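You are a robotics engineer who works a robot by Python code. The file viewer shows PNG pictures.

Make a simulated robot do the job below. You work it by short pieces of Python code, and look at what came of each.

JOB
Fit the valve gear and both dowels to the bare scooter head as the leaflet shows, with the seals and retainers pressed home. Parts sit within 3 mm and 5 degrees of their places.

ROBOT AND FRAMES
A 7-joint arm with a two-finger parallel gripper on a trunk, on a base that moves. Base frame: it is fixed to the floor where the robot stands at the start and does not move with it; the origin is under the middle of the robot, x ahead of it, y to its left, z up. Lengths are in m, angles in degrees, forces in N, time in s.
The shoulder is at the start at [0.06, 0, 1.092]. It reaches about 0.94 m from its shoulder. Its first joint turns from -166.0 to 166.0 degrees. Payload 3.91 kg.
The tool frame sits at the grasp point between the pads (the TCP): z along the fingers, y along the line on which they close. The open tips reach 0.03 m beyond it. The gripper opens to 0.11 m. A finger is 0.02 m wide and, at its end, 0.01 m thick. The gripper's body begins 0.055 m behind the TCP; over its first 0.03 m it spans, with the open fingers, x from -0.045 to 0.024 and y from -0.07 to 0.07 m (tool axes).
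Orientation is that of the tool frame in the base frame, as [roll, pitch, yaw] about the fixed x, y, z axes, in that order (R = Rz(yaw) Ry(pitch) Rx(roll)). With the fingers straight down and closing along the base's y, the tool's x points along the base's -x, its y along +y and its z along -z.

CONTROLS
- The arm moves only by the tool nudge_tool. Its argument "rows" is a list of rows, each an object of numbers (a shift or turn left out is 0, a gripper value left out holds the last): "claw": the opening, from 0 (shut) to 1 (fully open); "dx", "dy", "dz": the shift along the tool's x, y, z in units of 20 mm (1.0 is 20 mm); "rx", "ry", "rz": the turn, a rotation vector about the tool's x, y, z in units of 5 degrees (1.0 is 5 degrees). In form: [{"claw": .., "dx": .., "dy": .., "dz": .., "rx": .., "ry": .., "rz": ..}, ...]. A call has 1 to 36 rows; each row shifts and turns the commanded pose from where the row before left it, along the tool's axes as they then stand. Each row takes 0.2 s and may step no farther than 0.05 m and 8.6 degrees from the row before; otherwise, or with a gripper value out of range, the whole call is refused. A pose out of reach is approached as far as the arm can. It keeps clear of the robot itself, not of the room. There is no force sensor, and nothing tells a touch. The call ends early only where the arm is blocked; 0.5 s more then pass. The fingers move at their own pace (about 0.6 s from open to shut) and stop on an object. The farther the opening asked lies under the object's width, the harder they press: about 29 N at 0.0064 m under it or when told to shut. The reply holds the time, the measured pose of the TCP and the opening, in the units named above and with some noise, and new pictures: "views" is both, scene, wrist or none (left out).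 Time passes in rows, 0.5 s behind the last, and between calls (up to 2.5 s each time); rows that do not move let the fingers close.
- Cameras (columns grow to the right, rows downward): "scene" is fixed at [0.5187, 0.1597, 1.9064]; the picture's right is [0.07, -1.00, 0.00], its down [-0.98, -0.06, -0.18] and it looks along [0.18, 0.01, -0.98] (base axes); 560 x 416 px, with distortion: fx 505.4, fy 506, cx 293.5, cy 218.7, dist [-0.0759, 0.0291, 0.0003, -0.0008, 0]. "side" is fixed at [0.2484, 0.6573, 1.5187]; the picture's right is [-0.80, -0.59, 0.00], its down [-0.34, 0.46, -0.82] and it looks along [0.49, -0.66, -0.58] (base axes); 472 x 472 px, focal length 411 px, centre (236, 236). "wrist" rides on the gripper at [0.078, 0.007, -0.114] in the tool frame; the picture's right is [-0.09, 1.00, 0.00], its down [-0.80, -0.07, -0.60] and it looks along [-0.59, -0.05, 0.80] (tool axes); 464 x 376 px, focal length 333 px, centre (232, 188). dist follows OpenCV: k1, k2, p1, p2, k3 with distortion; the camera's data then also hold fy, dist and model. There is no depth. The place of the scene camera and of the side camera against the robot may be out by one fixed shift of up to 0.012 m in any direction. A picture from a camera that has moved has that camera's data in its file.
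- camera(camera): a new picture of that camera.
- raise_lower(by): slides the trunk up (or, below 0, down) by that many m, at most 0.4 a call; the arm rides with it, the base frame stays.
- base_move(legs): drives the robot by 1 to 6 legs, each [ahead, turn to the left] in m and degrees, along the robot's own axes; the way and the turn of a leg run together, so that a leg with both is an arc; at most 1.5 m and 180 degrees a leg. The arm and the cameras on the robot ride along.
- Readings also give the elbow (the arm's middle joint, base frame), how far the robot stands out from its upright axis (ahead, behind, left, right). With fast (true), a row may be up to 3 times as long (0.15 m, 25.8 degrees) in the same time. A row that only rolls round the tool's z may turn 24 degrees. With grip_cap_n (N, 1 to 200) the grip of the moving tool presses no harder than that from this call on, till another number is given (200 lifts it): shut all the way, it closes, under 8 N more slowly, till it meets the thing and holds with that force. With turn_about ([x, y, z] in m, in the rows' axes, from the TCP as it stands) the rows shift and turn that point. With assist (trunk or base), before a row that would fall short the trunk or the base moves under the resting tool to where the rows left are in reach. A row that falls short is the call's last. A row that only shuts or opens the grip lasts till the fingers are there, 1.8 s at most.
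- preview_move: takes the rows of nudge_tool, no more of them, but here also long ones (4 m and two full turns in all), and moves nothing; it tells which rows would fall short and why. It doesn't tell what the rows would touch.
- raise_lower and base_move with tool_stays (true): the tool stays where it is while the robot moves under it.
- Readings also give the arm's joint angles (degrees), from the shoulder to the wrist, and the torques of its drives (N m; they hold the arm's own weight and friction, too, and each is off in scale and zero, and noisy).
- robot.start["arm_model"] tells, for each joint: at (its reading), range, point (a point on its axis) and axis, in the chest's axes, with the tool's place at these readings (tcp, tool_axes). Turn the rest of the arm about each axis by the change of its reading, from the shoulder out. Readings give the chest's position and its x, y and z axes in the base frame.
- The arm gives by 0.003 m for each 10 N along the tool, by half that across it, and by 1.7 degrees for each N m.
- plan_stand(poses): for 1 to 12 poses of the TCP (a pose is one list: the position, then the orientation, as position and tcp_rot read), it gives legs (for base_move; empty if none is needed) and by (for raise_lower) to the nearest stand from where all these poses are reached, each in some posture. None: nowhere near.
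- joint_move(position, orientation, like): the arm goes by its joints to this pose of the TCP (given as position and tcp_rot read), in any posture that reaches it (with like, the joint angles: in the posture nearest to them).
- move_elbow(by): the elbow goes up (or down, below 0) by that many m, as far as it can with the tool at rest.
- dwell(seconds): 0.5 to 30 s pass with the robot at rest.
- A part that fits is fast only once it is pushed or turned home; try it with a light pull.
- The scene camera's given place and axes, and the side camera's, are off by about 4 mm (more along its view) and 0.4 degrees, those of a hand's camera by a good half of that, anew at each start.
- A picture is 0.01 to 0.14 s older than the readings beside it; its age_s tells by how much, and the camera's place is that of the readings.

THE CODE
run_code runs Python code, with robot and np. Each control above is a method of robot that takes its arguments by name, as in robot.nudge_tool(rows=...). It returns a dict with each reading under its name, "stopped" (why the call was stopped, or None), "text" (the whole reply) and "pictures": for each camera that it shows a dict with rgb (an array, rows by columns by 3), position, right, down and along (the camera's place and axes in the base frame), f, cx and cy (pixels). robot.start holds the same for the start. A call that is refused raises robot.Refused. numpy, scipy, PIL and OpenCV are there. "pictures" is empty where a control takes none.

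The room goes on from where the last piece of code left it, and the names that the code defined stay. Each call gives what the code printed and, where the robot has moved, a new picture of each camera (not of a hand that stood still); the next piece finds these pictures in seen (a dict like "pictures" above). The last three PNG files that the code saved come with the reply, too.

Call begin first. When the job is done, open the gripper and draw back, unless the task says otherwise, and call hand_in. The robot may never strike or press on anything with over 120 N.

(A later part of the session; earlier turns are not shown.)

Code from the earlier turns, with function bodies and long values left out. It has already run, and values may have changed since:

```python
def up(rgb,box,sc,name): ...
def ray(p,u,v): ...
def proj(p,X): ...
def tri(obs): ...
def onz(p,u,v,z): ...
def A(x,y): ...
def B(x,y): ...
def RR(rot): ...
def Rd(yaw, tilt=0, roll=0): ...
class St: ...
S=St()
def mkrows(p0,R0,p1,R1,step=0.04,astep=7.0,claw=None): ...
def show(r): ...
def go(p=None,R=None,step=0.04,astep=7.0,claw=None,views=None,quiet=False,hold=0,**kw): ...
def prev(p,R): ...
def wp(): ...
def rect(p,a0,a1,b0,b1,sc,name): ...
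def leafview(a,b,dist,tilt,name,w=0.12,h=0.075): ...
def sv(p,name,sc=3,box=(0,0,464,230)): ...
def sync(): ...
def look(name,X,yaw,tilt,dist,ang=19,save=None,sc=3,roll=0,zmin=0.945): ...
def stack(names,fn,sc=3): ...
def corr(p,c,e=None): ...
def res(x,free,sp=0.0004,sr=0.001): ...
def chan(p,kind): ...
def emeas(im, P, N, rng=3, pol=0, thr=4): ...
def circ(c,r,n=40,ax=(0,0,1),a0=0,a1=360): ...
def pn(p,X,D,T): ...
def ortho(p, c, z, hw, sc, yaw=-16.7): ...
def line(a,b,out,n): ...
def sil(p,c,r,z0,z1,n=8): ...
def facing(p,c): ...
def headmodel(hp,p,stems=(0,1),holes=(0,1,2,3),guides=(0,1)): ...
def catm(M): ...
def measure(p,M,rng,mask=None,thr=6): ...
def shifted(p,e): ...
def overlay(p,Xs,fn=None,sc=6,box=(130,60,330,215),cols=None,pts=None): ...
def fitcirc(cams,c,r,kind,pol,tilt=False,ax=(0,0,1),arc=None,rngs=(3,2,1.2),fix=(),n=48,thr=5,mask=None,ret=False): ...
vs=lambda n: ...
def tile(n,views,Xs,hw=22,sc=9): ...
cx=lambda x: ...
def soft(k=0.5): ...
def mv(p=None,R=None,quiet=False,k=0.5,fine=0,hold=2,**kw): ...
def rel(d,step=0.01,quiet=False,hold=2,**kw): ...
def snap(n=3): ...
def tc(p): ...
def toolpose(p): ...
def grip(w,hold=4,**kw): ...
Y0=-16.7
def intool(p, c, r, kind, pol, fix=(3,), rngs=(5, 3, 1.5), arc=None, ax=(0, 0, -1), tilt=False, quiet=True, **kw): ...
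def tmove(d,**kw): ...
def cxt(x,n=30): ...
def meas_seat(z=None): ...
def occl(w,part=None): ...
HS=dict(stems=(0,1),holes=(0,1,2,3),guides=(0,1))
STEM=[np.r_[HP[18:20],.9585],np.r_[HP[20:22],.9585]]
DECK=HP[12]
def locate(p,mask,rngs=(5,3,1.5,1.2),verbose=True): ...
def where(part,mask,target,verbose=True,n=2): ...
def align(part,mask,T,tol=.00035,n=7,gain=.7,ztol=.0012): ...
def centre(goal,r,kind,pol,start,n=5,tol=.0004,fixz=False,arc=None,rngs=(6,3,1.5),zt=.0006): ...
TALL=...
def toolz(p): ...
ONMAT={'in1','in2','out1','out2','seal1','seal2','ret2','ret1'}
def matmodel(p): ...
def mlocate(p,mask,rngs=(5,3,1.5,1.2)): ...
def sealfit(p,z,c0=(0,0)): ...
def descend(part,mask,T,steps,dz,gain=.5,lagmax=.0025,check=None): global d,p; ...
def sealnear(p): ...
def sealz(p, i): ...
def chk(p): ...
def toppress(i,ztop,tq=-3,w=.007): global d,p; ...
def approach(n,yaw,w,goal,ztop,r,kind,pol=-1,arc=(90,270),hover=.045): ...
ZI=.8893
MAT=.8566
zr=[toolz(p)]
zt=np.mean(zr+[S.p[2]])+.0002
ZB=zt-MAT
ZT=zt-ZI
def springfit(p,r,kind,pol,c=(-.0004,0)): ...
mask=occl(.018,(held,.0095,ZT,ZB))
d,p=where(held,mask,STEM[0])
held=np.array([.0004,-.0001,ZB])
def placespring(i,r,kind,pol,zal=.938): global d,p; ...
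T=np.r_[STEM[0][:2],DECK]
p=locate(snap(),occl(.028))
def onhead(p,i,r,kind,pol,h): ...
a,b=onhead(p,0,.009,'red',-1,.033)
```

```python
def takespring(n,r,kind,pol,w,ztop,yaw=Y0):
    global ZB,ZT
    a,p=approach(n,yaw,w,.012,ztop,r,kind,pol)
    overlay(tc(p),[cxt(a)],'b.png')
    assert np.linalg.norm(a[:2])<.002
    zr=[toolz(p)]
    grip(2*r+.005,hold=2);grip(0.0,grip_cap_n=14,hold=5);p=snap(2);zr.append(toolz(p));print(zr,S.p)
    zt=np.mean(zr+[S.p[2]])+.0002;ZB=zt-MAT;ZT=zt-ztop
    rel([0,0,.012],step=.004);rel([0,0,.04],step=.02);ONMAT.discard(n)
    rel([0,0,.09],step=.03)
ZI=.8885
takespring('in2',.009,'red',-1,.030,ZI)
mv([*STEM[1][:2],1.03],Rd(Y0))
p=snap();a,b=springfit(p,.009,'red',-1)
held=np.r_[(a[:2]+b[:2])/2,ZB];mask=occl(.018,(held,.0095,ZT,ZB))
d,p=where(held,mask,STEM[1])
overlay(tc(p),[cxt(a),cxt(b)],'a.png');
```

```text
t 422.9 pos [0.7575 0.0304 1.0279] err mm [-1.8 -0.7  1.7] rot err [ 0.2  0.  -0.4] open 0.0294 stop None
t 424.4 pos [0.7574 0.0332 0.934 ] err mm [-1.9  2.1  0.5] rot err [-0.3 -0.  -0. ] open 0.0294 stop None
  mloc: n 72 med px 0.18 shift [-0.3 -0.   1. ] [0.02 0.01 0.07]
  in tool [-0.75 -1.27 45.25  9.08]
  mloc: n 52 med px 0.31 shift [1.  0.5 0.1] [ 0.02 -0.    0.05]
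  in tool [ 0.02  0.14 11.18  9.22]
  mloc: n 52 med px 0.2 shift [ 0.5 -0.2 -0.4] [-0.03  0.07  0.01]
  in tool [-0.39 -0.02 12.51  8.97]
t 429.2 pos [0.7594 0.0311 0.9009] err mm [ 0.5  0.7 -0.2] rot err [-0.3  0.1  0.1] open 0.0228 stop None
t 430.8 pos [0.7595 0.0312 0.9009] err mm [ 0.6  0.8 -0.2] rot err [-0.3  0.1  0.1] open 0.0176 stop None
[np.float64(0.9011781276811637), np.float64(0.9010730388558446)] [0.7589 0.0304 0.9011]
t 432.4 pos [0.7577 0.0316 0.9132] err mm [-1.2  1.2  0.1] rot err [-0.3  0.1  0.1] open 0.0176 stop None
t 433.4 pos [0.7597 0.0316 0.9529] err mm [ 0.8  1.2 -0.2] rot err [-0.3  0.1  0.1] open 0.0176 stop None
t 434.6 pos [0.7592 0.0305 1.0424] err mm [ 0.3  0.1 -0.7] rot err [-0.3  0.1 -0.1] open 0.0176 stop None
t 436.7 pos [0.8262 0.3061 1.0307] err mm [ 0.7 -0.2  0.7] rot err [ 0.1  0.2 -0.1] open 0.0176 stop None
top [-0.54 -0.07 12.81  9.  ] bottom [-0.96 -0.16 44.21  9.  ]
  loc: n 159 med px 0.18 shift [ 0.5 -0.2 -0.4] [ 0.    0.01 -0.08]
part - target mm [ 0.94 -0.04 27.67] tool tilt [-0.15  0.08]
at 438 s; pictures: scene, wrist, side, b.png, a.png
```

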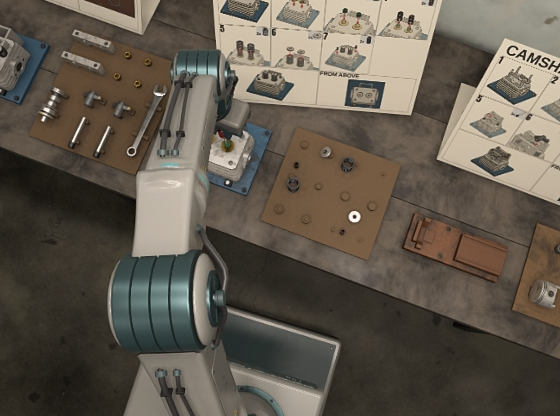

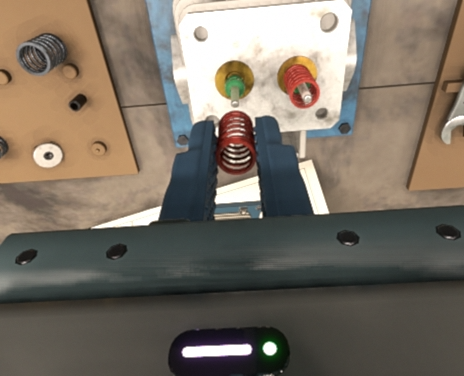

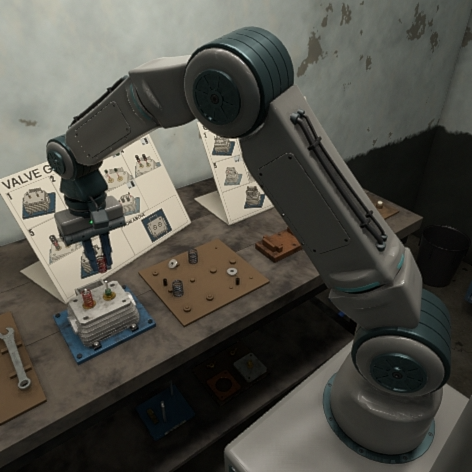

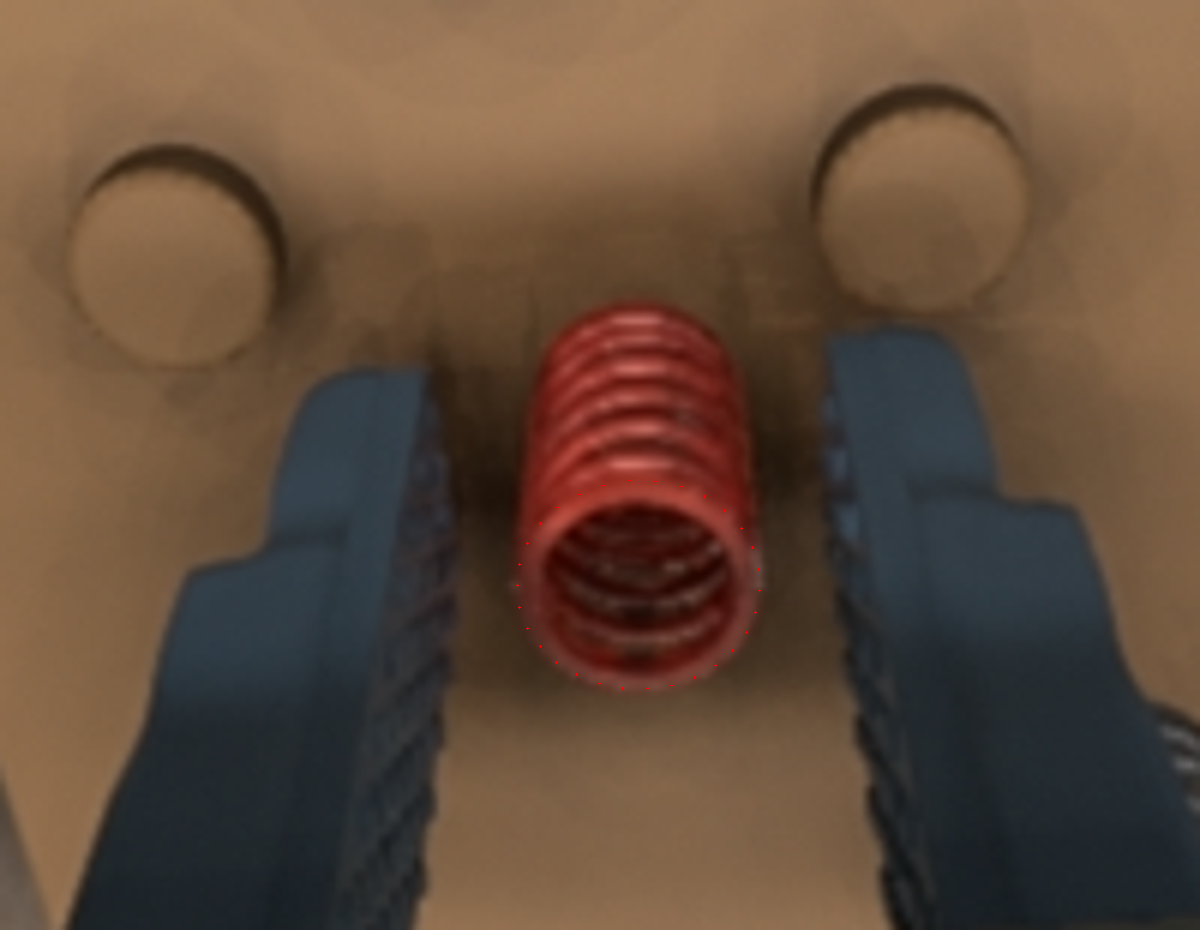

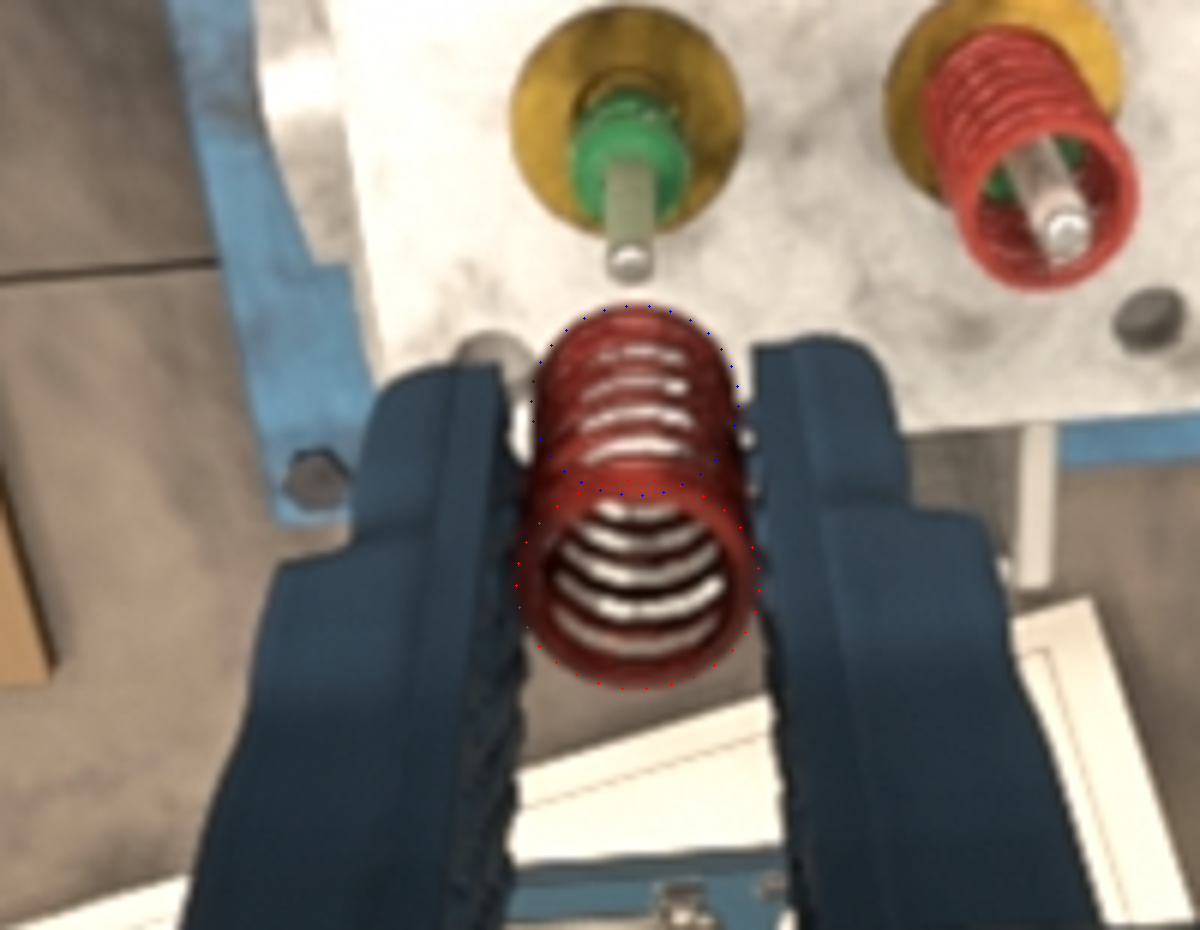

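```python
held[0]=-.0006
ok=placespring(1,.009,'red',-1);print(ok)
T=np.r_[STEM[1][:2],DECK]
if ok: descend(held,mask,T,1,.0015,gain=0)
overlay(p,[p['used']],'b.png',5,(100,0,380,200))
if ok and d[2]<.0028:
    rel([0,0,.001],quiet=True)
    grip(.026);rel([0,0,.025],step=.005);rel([0,0,.04],step=.015)
    TALL.append((STEM[1],.0095,DECK,.953))
    p=locate(snap(),occl(.026))
    xs=[cx(k) for i in(0,1) for k in onhead(p,i,.009,'red',-1,.033)]
    overlay(p,[p['used']]+xs,'a.png',5,(100,0,380,200));
```

```text
part - target mm [ 0.84  0.06 68.8 ] tool tilt [-0.17  0.08]
t 439.3 pos [0.8241 0.3069 1.0088] err mm [-0.5  0.6  1.6] rot err [ 0.1  0.2 -0.1] open 0.0176 stop None
part - target mm [-0.26 -0.39 46.28] tool tilt [-0.17  0.07]
t 441.3 pos [0.8243 0.3081 0.9817] err mm [-0.5  1.6  0. ] rot err [ 0.1  0.3 -0.1] open 0.0176 stop None
part - target mm [-0.7   0.89 -1.06] tool tilt [-0.17  0.08]
part - target mm [-0.47  0.05 -0.19] tool tilt [-0.15  0.06]
part - target mm [-0.5   0.06 20.58] tool tilt [-0.17  0.06]
top [-0.48 -0.07 12.81  9.  ] bottom [-0.82 -0.13 44.21  9.  ]
part - target mm [-0.34  0.21 17.3 ] tool tilt [-0.12  0.05]
     lag mm -0.6 [0.37, -18.77, -0.76, -6.88, 0.03, 0.07, 0.07] 0.0176
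top [-0.47 -0.06 12.81  9.  ] bottom [-0.87 -0.02 44.21  9.  ]
part - target mm [-0.24 -0.7  14.17] tool tilt [-0.14  0.13]
     lag mm -1.1 [0.28, -18.83, -0.38, -7.19, -0.03, 0.11, 0.08] 0.0176
top [-0.41 -0.08 12.81  9.  ] bottom [-0.9  -0.13 44.21  9.  ]
part - target mm [-0.75 -0.5  12.6 ] tool tilt [-0.01  0.13]
     lag mm -0.0 [-0.14, -17.6, -0.63, -6.19, -0.01, 0.3, 0.06] 0.0176
top [-0.42 -0.08 12.81  9.  ] bottom [-0.73 -0.12 44.21  9.  ]
part - target mm [-0.58 -0.23  9.71] tool tilt [-0.23  0.06]
     lag mm -0.3 [0.22, -19.24, -0.39, -7.66, -0.01, 0.07, 0.06] 0.0176
top [-0.41 -0.1  12.81  9.  ] bottom [-0.84 -0.09 44.21  9.  ]
part - target mm [0.01 0.07 6.79] tool tilt [-0.17  0.12]
     lag mm -0.5 [0.2, -18.86, -0.74, -7.36, -0.13, 0.05, 0.05] 0.0176
top [-0.43 -0.09 12.81  9.  ] bottom [-0.8  -0.09 44.21  9.  ]
part - target mm [0.09 0.62 4.14] tool tilt [-0.2   0.11]
     lag mm -0.5 [0.15, -18.99, -0.69, -7.05, -0.16, 0.07, 0.0] 0.0176
top [-0.42 -0.06 12.81  9.  ] bottom [-0.77 -0.16 44.21  9.  ]
part - target mm [0.19 0.7  1.26] tool tilt [-0.13  0.07]
     lag mm -0.7 [-0.31, -18.51, -0.22, -6.78, 0.06, 0.06, 0.05] 0.0176
top [-0.47 -0.08 12.81  9.  ] bottom [-0.8  -0.13 44.21  9.  ]
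True
part - target mm [0.17 0.7  1.26] tool tilt [-0.11  0.05]
     lag mm 1.5 [0.04, -17.77, -0.31, -6.53, -0.03, -0.03, 0.04] 0.0176
t 455.2 pos [0.8259 0.3073 0.9639] err mm [-0.2  1.1  0.7] rot err [ 0.1  0.2 -0.1] open 0.0256 stop None
t 456.8 pos [0.8246 0.306  0.9888] err mm [-1.5 -0.2  0.6] rot err [ 0.1  0.2 -0.1] open 0.0256 stop None
t 457.9 pos [0.8258 0.3074 1.0289] err mm [-0.3  1.2  0.7] rot err [ 0.1  0.2 -0.1] open 0.0256 stop None
  loc: n 181 med px 0.17 shift [-0.7 -0.2  0.2] [-0.02  0.28 -0.  ]
top off [ 0.65 -0.28] bottom off [ 0.67 -0.42]
top off [0.22 0.7 ] bottom off [0.3  0.52]
at 458 s; pictures: scene, wrist, side, b.png, a.png
```

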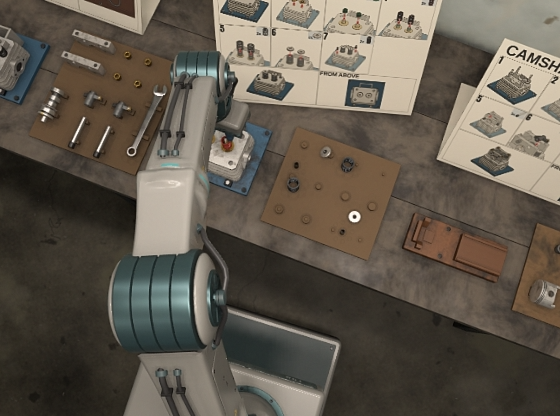

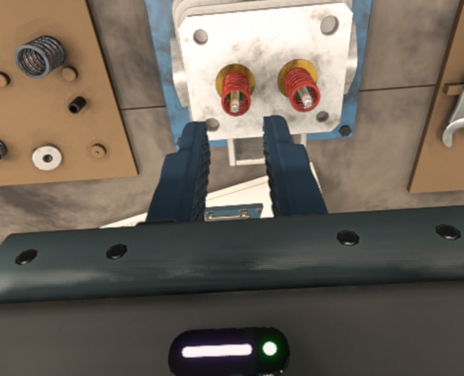

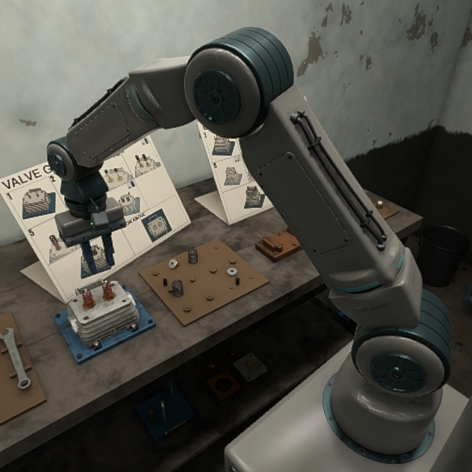

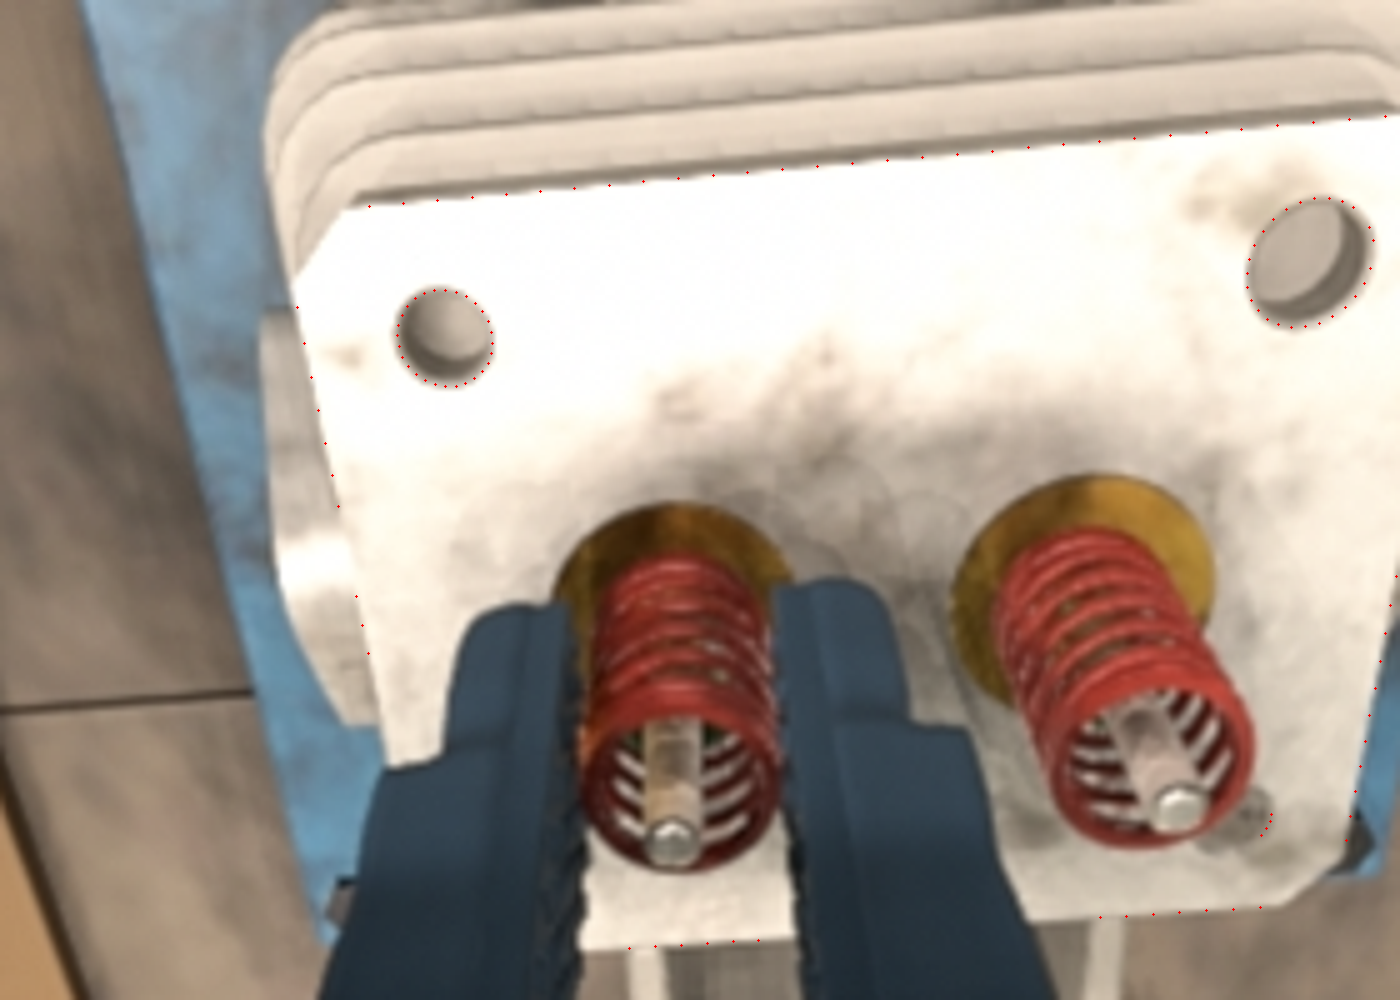

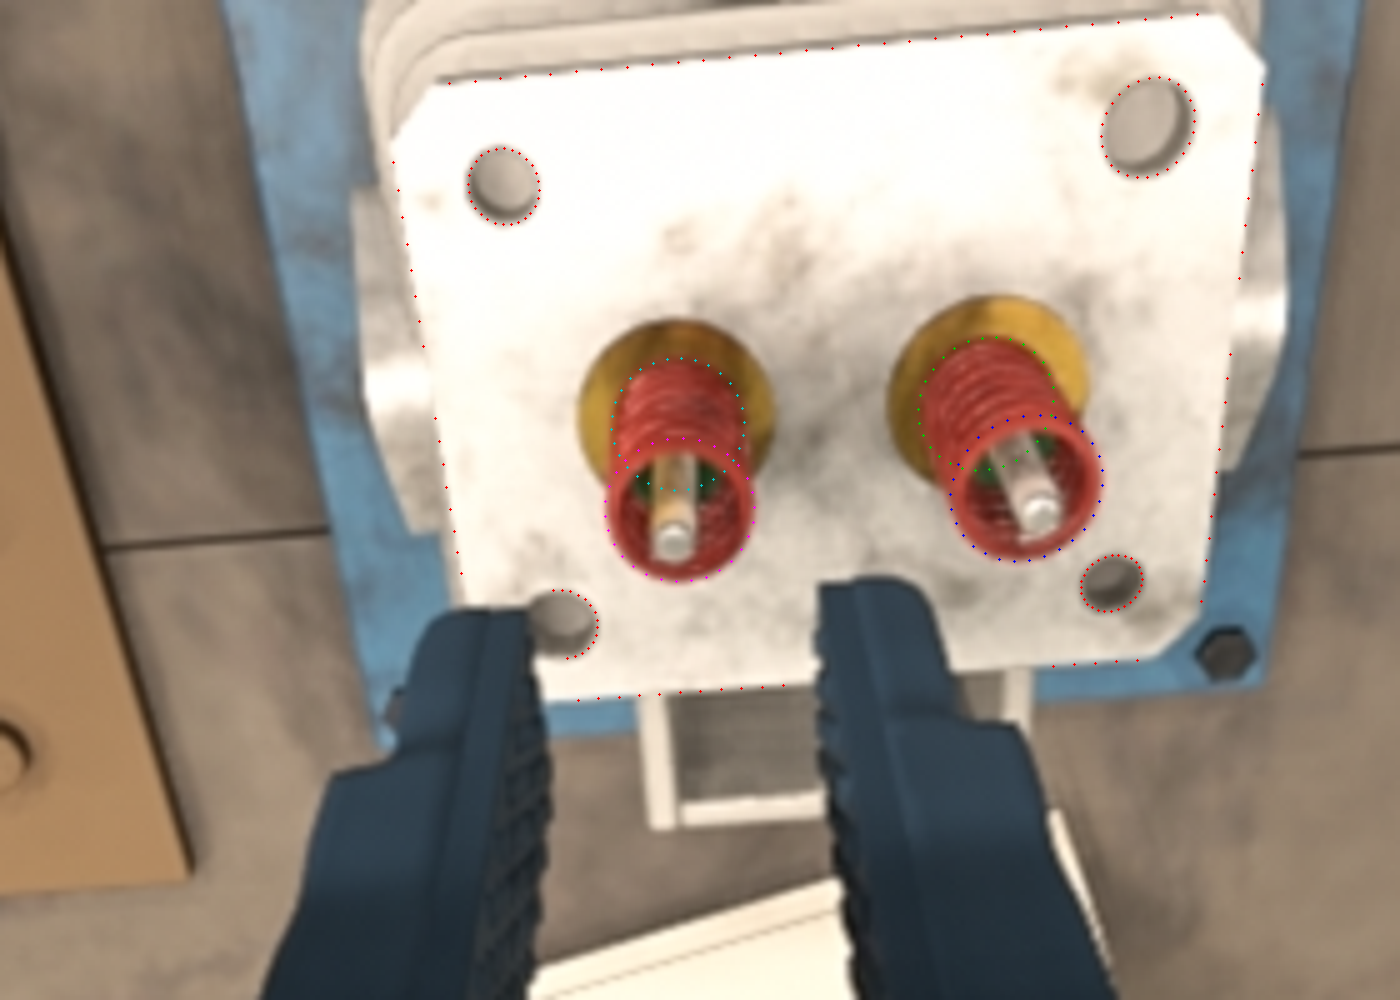

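```python
pA=p
mv([*STEM[1][:2],1.035],Rd(73.3));pB=locate(snap(),occl(.026))
mv([.82,.30,1.035],Rd(30,15));pC=locate(snap(),occl(.026))
IT=[fitcirc([pA,pB,pC],np.r_[STEM[i][:2],.950],.009,'red',-1,arc=(100,260),rngs=(4,2,1.5)) for i in(0,1)]
IB=[fitcirc([pA,pB,pC],np.r_[STEM[i][:2],.9195],.009,'red',-1,arc=(-70,70),rngs=(4,2,1.5),fix=(3,)) for i in(0,1)]
print(STEM)
overlay(pB,[pB['used']]+[cx(k) for k in IT+IB],'a.png',5,(100,0,380,200));overlay(pC,[pC['used']]+[cx(k) for k in IT+IB],'b.png',5,(100,0,380,200));
```

```text
t 461.5 pos [0.826  0.3071 1.0343] err mm [ 0.5  0.8 -0.7] rot err [-0.2 -0.   0. ] open 0.0256 stop None
  loc: n 121 med px 0.21 shift [-1.4  0.6 -0.1] [ 0.    0.03 -0.02]
t 464.1 pos [0.8194 0.3005 1.0346] err mm [-0.6  0.5 -0.4] rot err [ 0.2 -0.1 -0.2] open 0.0256 stop None
  loc: n 129 med px 0.16 shift [-1.3 -0.3  1.4] [0.01 0.04 0.  ]
c [838.18 346.53 950.93] r 8.81 tilt [0. 0.] med px 0.01 114
c [825.61 307.04 950.95] r 8.75 tilt [0. 0.] med px 0.12 144
c [838.12 346.5  919.73] r 9.0 tilt [0. 0.] med px 0.13 144
c [825.62 306.99 919.83] r 9.0 tilt [0. 0.] med px 0.13 144
[array([0.8376, 0.3469, 0.9585]), array([0.8255, 0.3063, 0.9585])]
at 465 s; pictures: scene, wrist, side, a.png, b.png
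```

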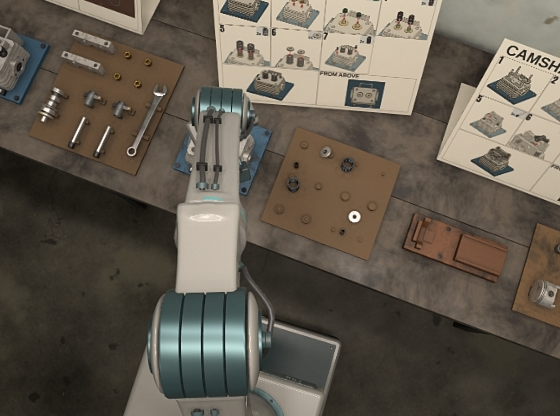

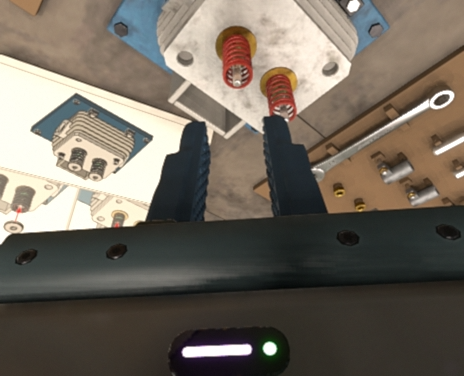

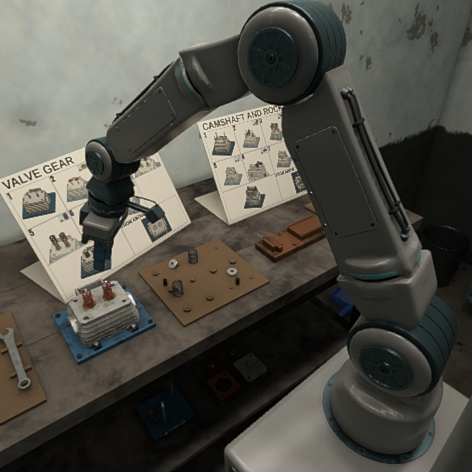

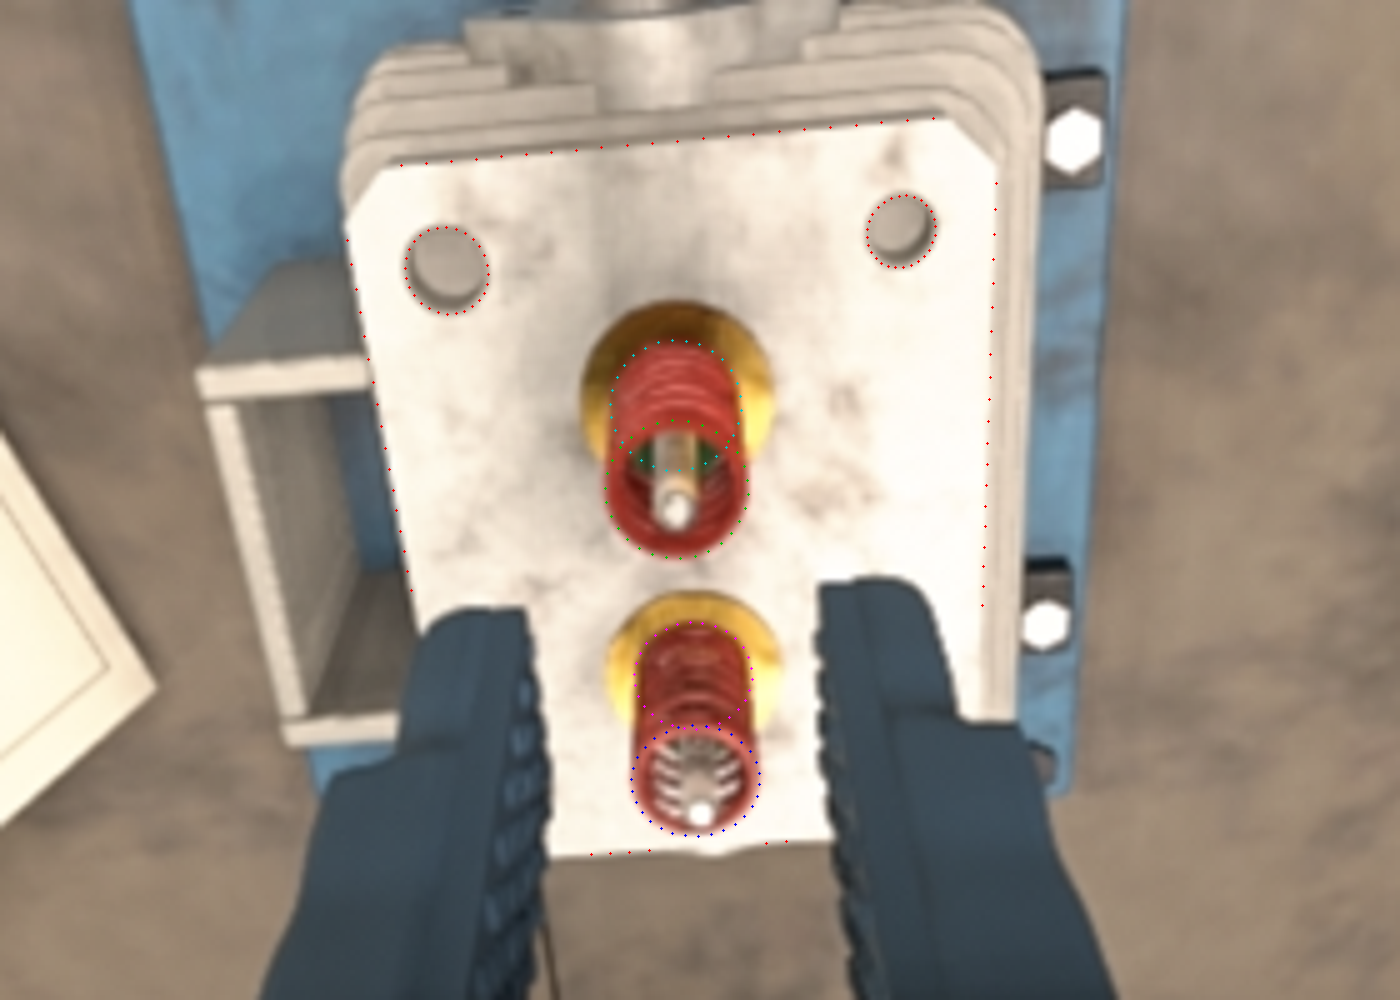

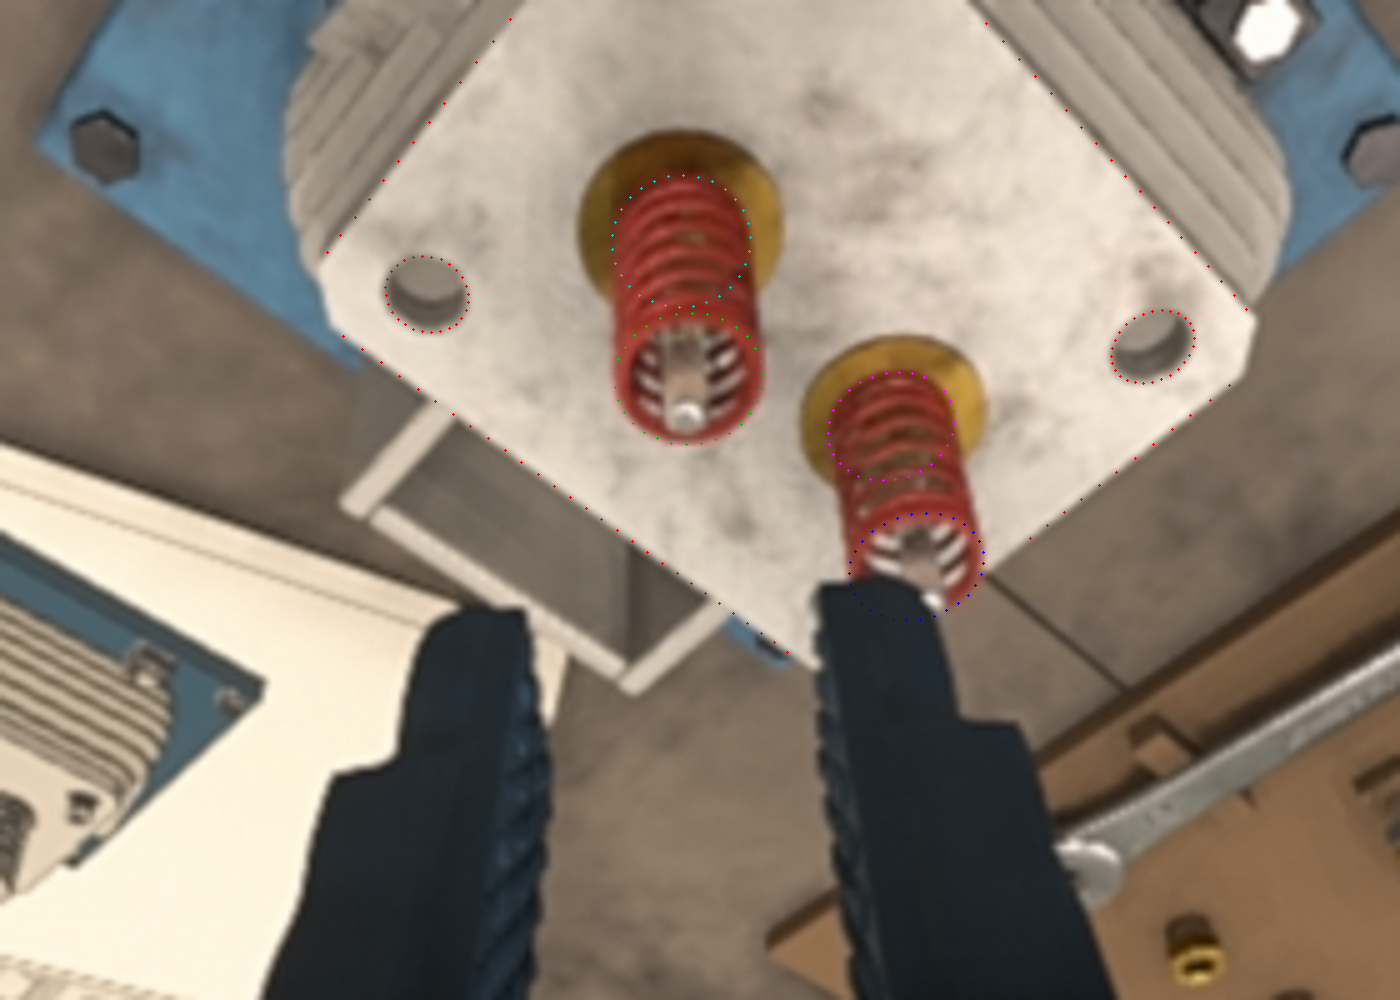

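```python
mv([.81,.2,1.035],Rd(Y0))
takespring('out2',.012,'neutral',-1,.036,.8885)
YS=73.3
mv([*STEM[0][:2],1.04],Rd(YS))
p=snap();a,b=springfit(p,.012,'gray',1)
held=np.r_[(a[:2]+b[:2])/2,ZB];mask=occl(.024,(held,.0125,ZT,ZB))
d,p=where(held,mask,STEM[0])
overlay(tc(p),[cxt(a),cxt(b)],'a.png');overlay(p,[p['used']],'c.png',5,(100,0,380,200));
```

```text
t 466.5 pos [0.8101 0.1998 1.0354] err mm [ 0.1 -0.2  0.4] rot err [ 0.  -0.3  0. ] open 0.0256 stop None
t 467.9 pos [0.8137 0.0578 1.0358] err mm [-2.6 -0.8  0.8] rot err [ 0.1 -0.3  0. ] open 0.0353 stop None
t 469.2 pos [0.8179 0.0597 0.9333] err mm [ 1.6  1.1 -0.2] rot err [0.  0.1 0. ] open 0.0353 stop None
  mloc: n 46 med px 0.12 shift [-0.4  1.   0.3] [ 0.04 -0.01 -0.71]
  in tool [ 0.81 -1.31 44.98 11.86]
  mloc: n 45 med px 0.17 shift [-0.4  0.3 -1.4] [ 0.05 -0.89 -0.04]
  in tool [-0.4   0.45 10.8  11.94]
  mloc: n 43 med px 0.18 shift [ 0.3  0.2 -0.6] [ 0.47 -0.01 -0.79]
  in tool [-1.06 -0.58 12.52 11.97]
  mloc: n 45 med px 0.17 shift [-0.1  0.1 -1.8] [ 0.53 -0.01 -0.84]
  in tool [-0.59  0.18 11.21 11.89]
t 475.5 pos [0.8158 0.0583 0.902 ] err mm [0.4 0.5 0.8] rot err [0.  0.1 0. ] open 0.0294 stop None
t 477.1 pos [0.8158 0.0583 0.9019] err mm [0.4 0.5 0.7] rot err [0.  0.1 0. ] open 0.0238 stop None
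[np.float64(0.9002737574694228), np.float64(0.9013980081390798)] [0.8154 0.0578 0.9012]
t 478.7 pos [0.8159 0.058  0.9129] err mm [ 0.5  0.2 -0.3] rot err [0.  0.1 0. ] open 0.0238 stop None
t 479.8 pos [0.8152 0.0574 0.9527] err mm [-0.2 -0.4 -0.5] rot err [0.  0.1 0. ] open 0.0238 stop None
t 481.1 pos [0.8178 0.0589 1.0443] err mm [2.4 1.1 1.1] rot err [0.  0.1 0. ] open 0.0238 stop None
t 484.2 pos [0.836  0.3467 1.0371] err mm [-1.6 -0.2 -2.9] rot err [-0.   0.3 -0. ] open 0.0238 stop None
top [ 1.59  0.49 12.66 12.  ] bottom [-0.13 -0.18 44.06 12.  ]
  loc: n 104 med px 0.17 shift [-0.2  0.4 -0.7] [0.01 0.01 0.03]
part - target mm [-2.33 -1.45 35.43] tool tilt [-0.43 -0.13]
at 485 s; pictures: scene, wrist, side, b.png, a.png, c.png
```

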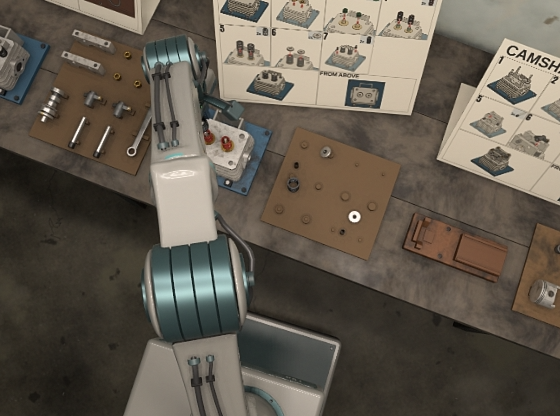

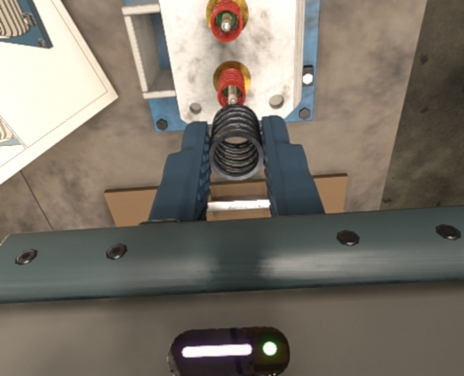

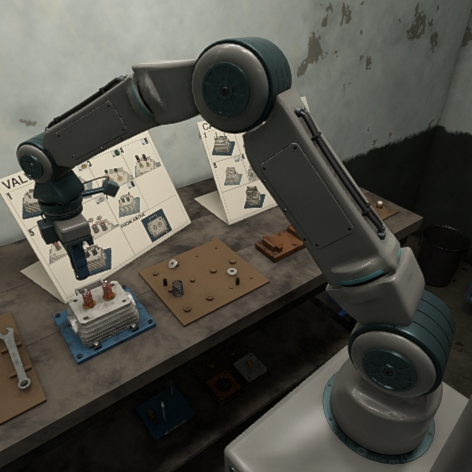

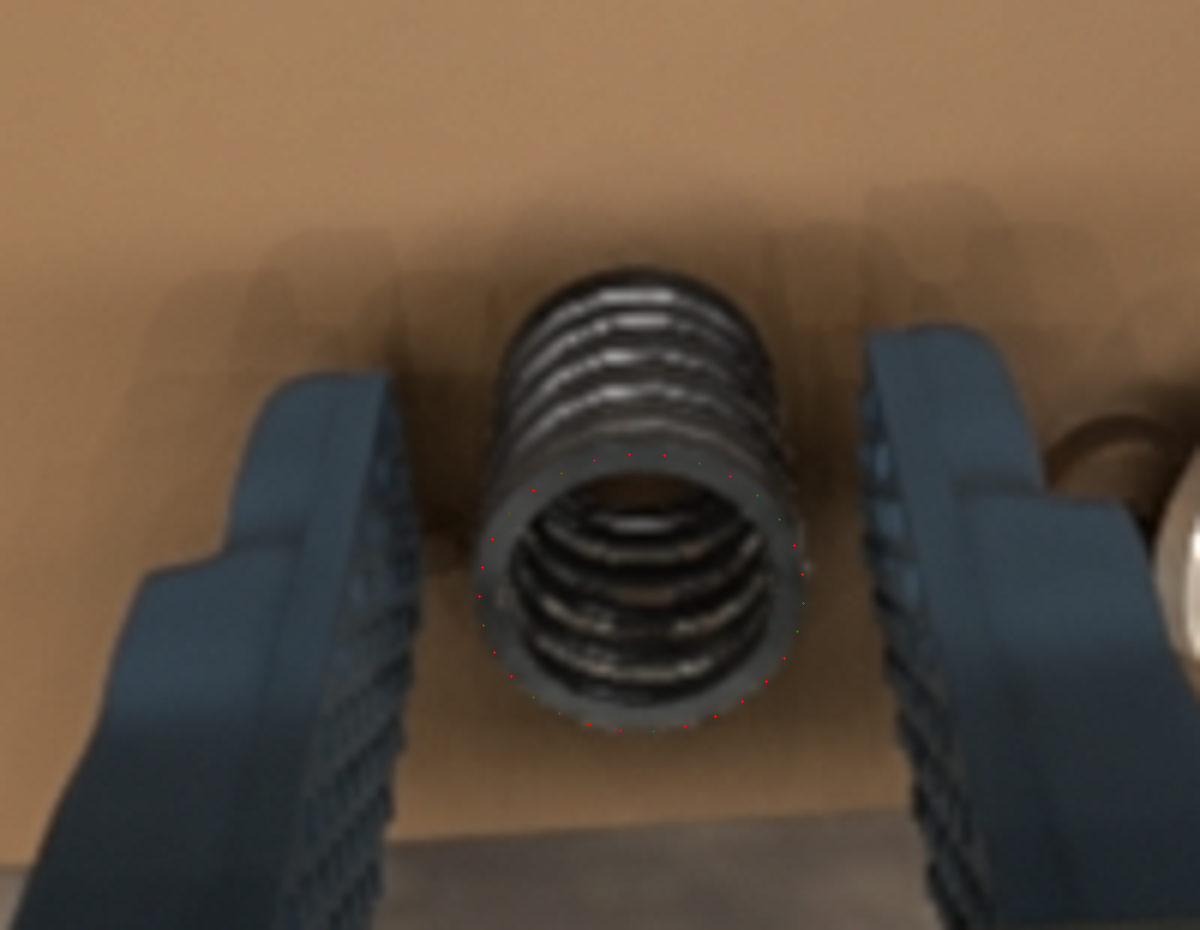

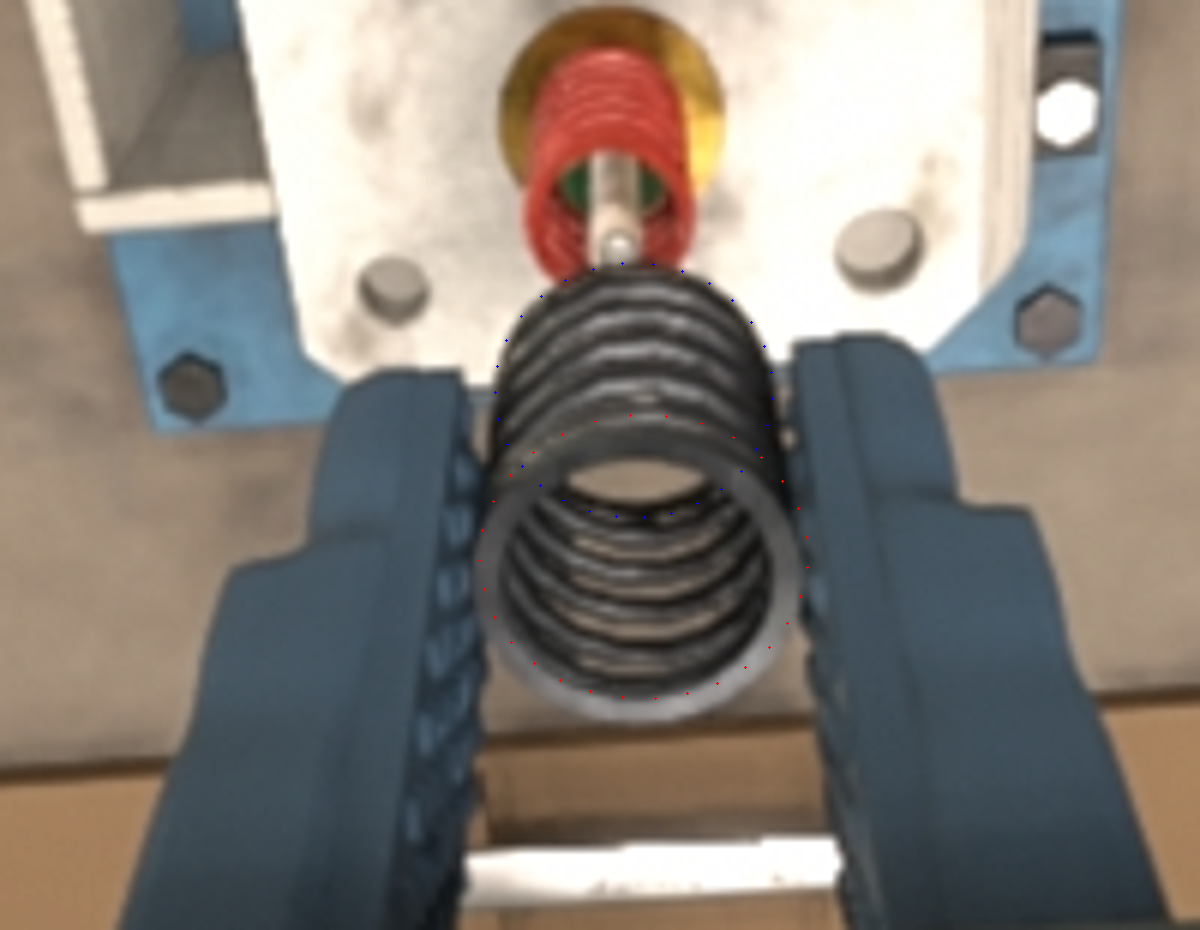

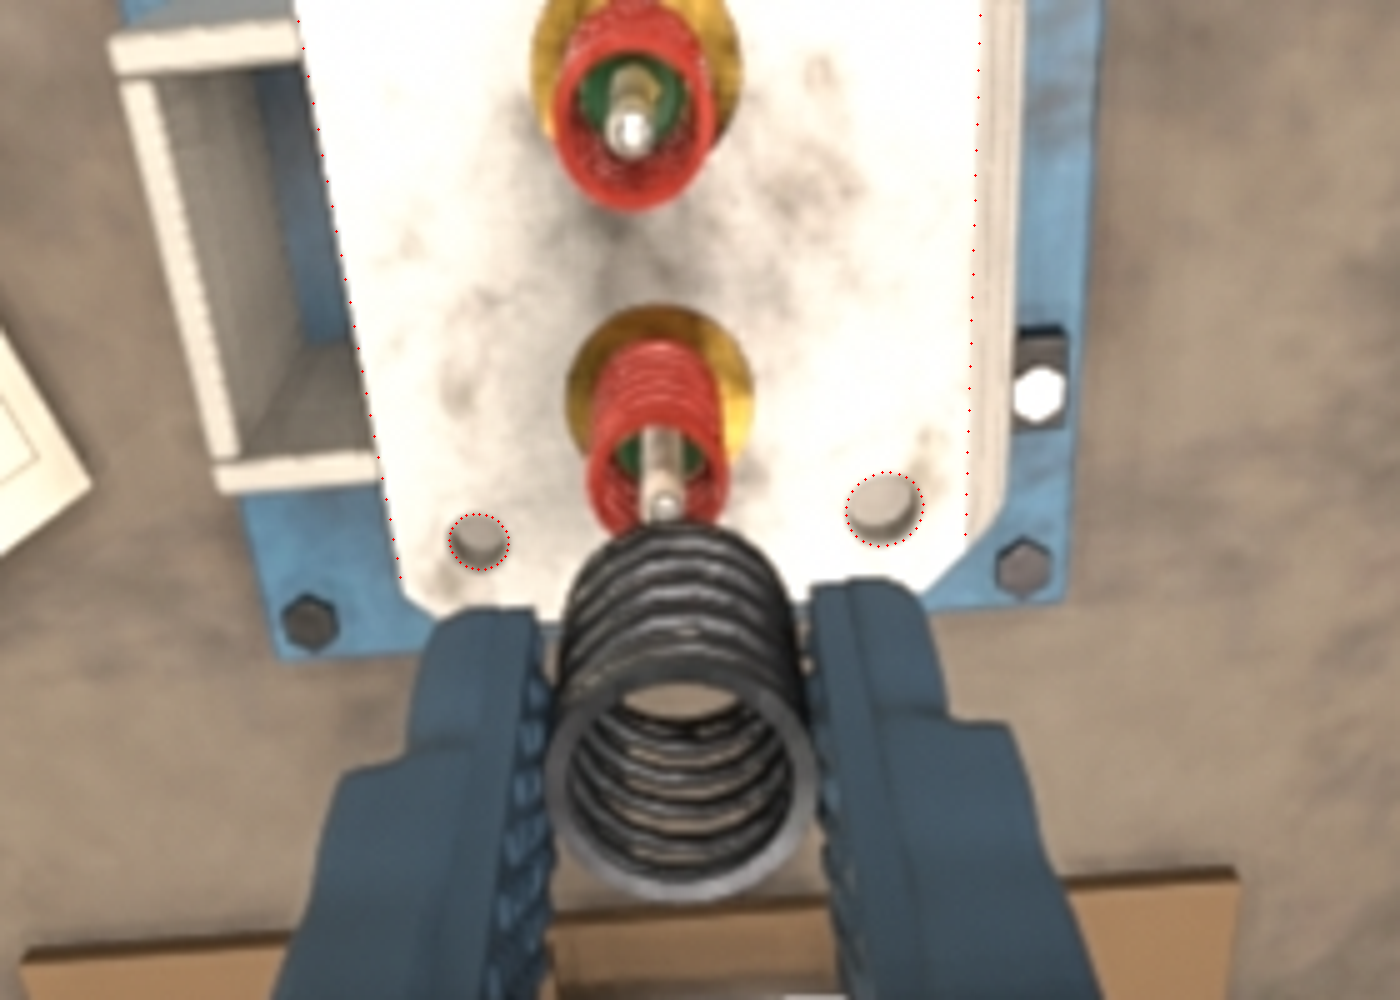

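```python
def outfit(p,c):
    a=intool(p,[c[0],c[1],ZT],.0098,'gray',1,fix=(2,),rngs=(2,1.5),arc=(100,260))
    b=intool(p,[c[0],c[1],ZB-.0007],.012,'gray',1,fix=(2,3),rngs=(3,1.5),arc=(-70,70));print('top',np.round(a[:4]*1000,2),'bottom',np.round(b[:4]*1000,2));return a,b
a,b=outfit(p,(-.0003,0));print(intool(p,[-.0003,0,ZT],.012,'neutral',-1,fix=(2,3),rngs=(2,1.5),arc=(120,240))*1000)
held=np.array([-.0002,-.0001,ZB])
T=np.r_[IT[0][:2],.9509]
d,p=where(held,mask,T)
rel([-d[0],-d[1],-d[2]+.014],step=.01)
d,p=where(held,mask,T);rel([-d[0]*.7,-d[1]*.7,-d[2]+.003],step=.005)
d,p=align(held,mask,T+[0,0,.003],tol=.0004,n=6,gain=.6)
a,b=outfit(p,held)
overlay(p,[p['used'],cx(IT[0])],'a.png',5,(100,0,380,200));
```

```text
top [-0.47 -0.25 12.66 10.07] bottom [-0.05 -0.18 43.86 12.  ]
[-0.9855  0.2    12.6583 12.      0.     -0.    ]
  loc: n 104 med px 0.16 shift [-0.2  0.4 -0.8] [0.01 0.01 0.03]
part - target mm [-2.38 -0.31 42.94] tool tilt [-0.43 -0.12]
t 487.0 pos [0.8397 0.3473 1.009 ] err mm [-0.3  0.1 -2.1] rot err [-0.2  0.4 -0. ] open 0.0238 stop None
  loc: n 68 med px 0.13 shift [-0.   0.6  1. ] [ 0.03 -0.    0.02]
part - target mm [ 0.24  0.43 14.05] tool tilt [-0.43 -0.14]
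t 488.6 pos [0.8393 0.347  0.9968] err mm [-0.5  0.1 -3.2] rot err [-0.1  0.3 -0. ] open 0.0238 stop None
part - target mm [ 0.22 -0.03 -0.48] tool tilt [-0.33 -0.16]
top [-0.29 -0.22 12.66 10.14] bottom [ 0.11 -0.11 43.86 12.  ]
at 489 s; pictures: scene, wrist, side, a.png
```

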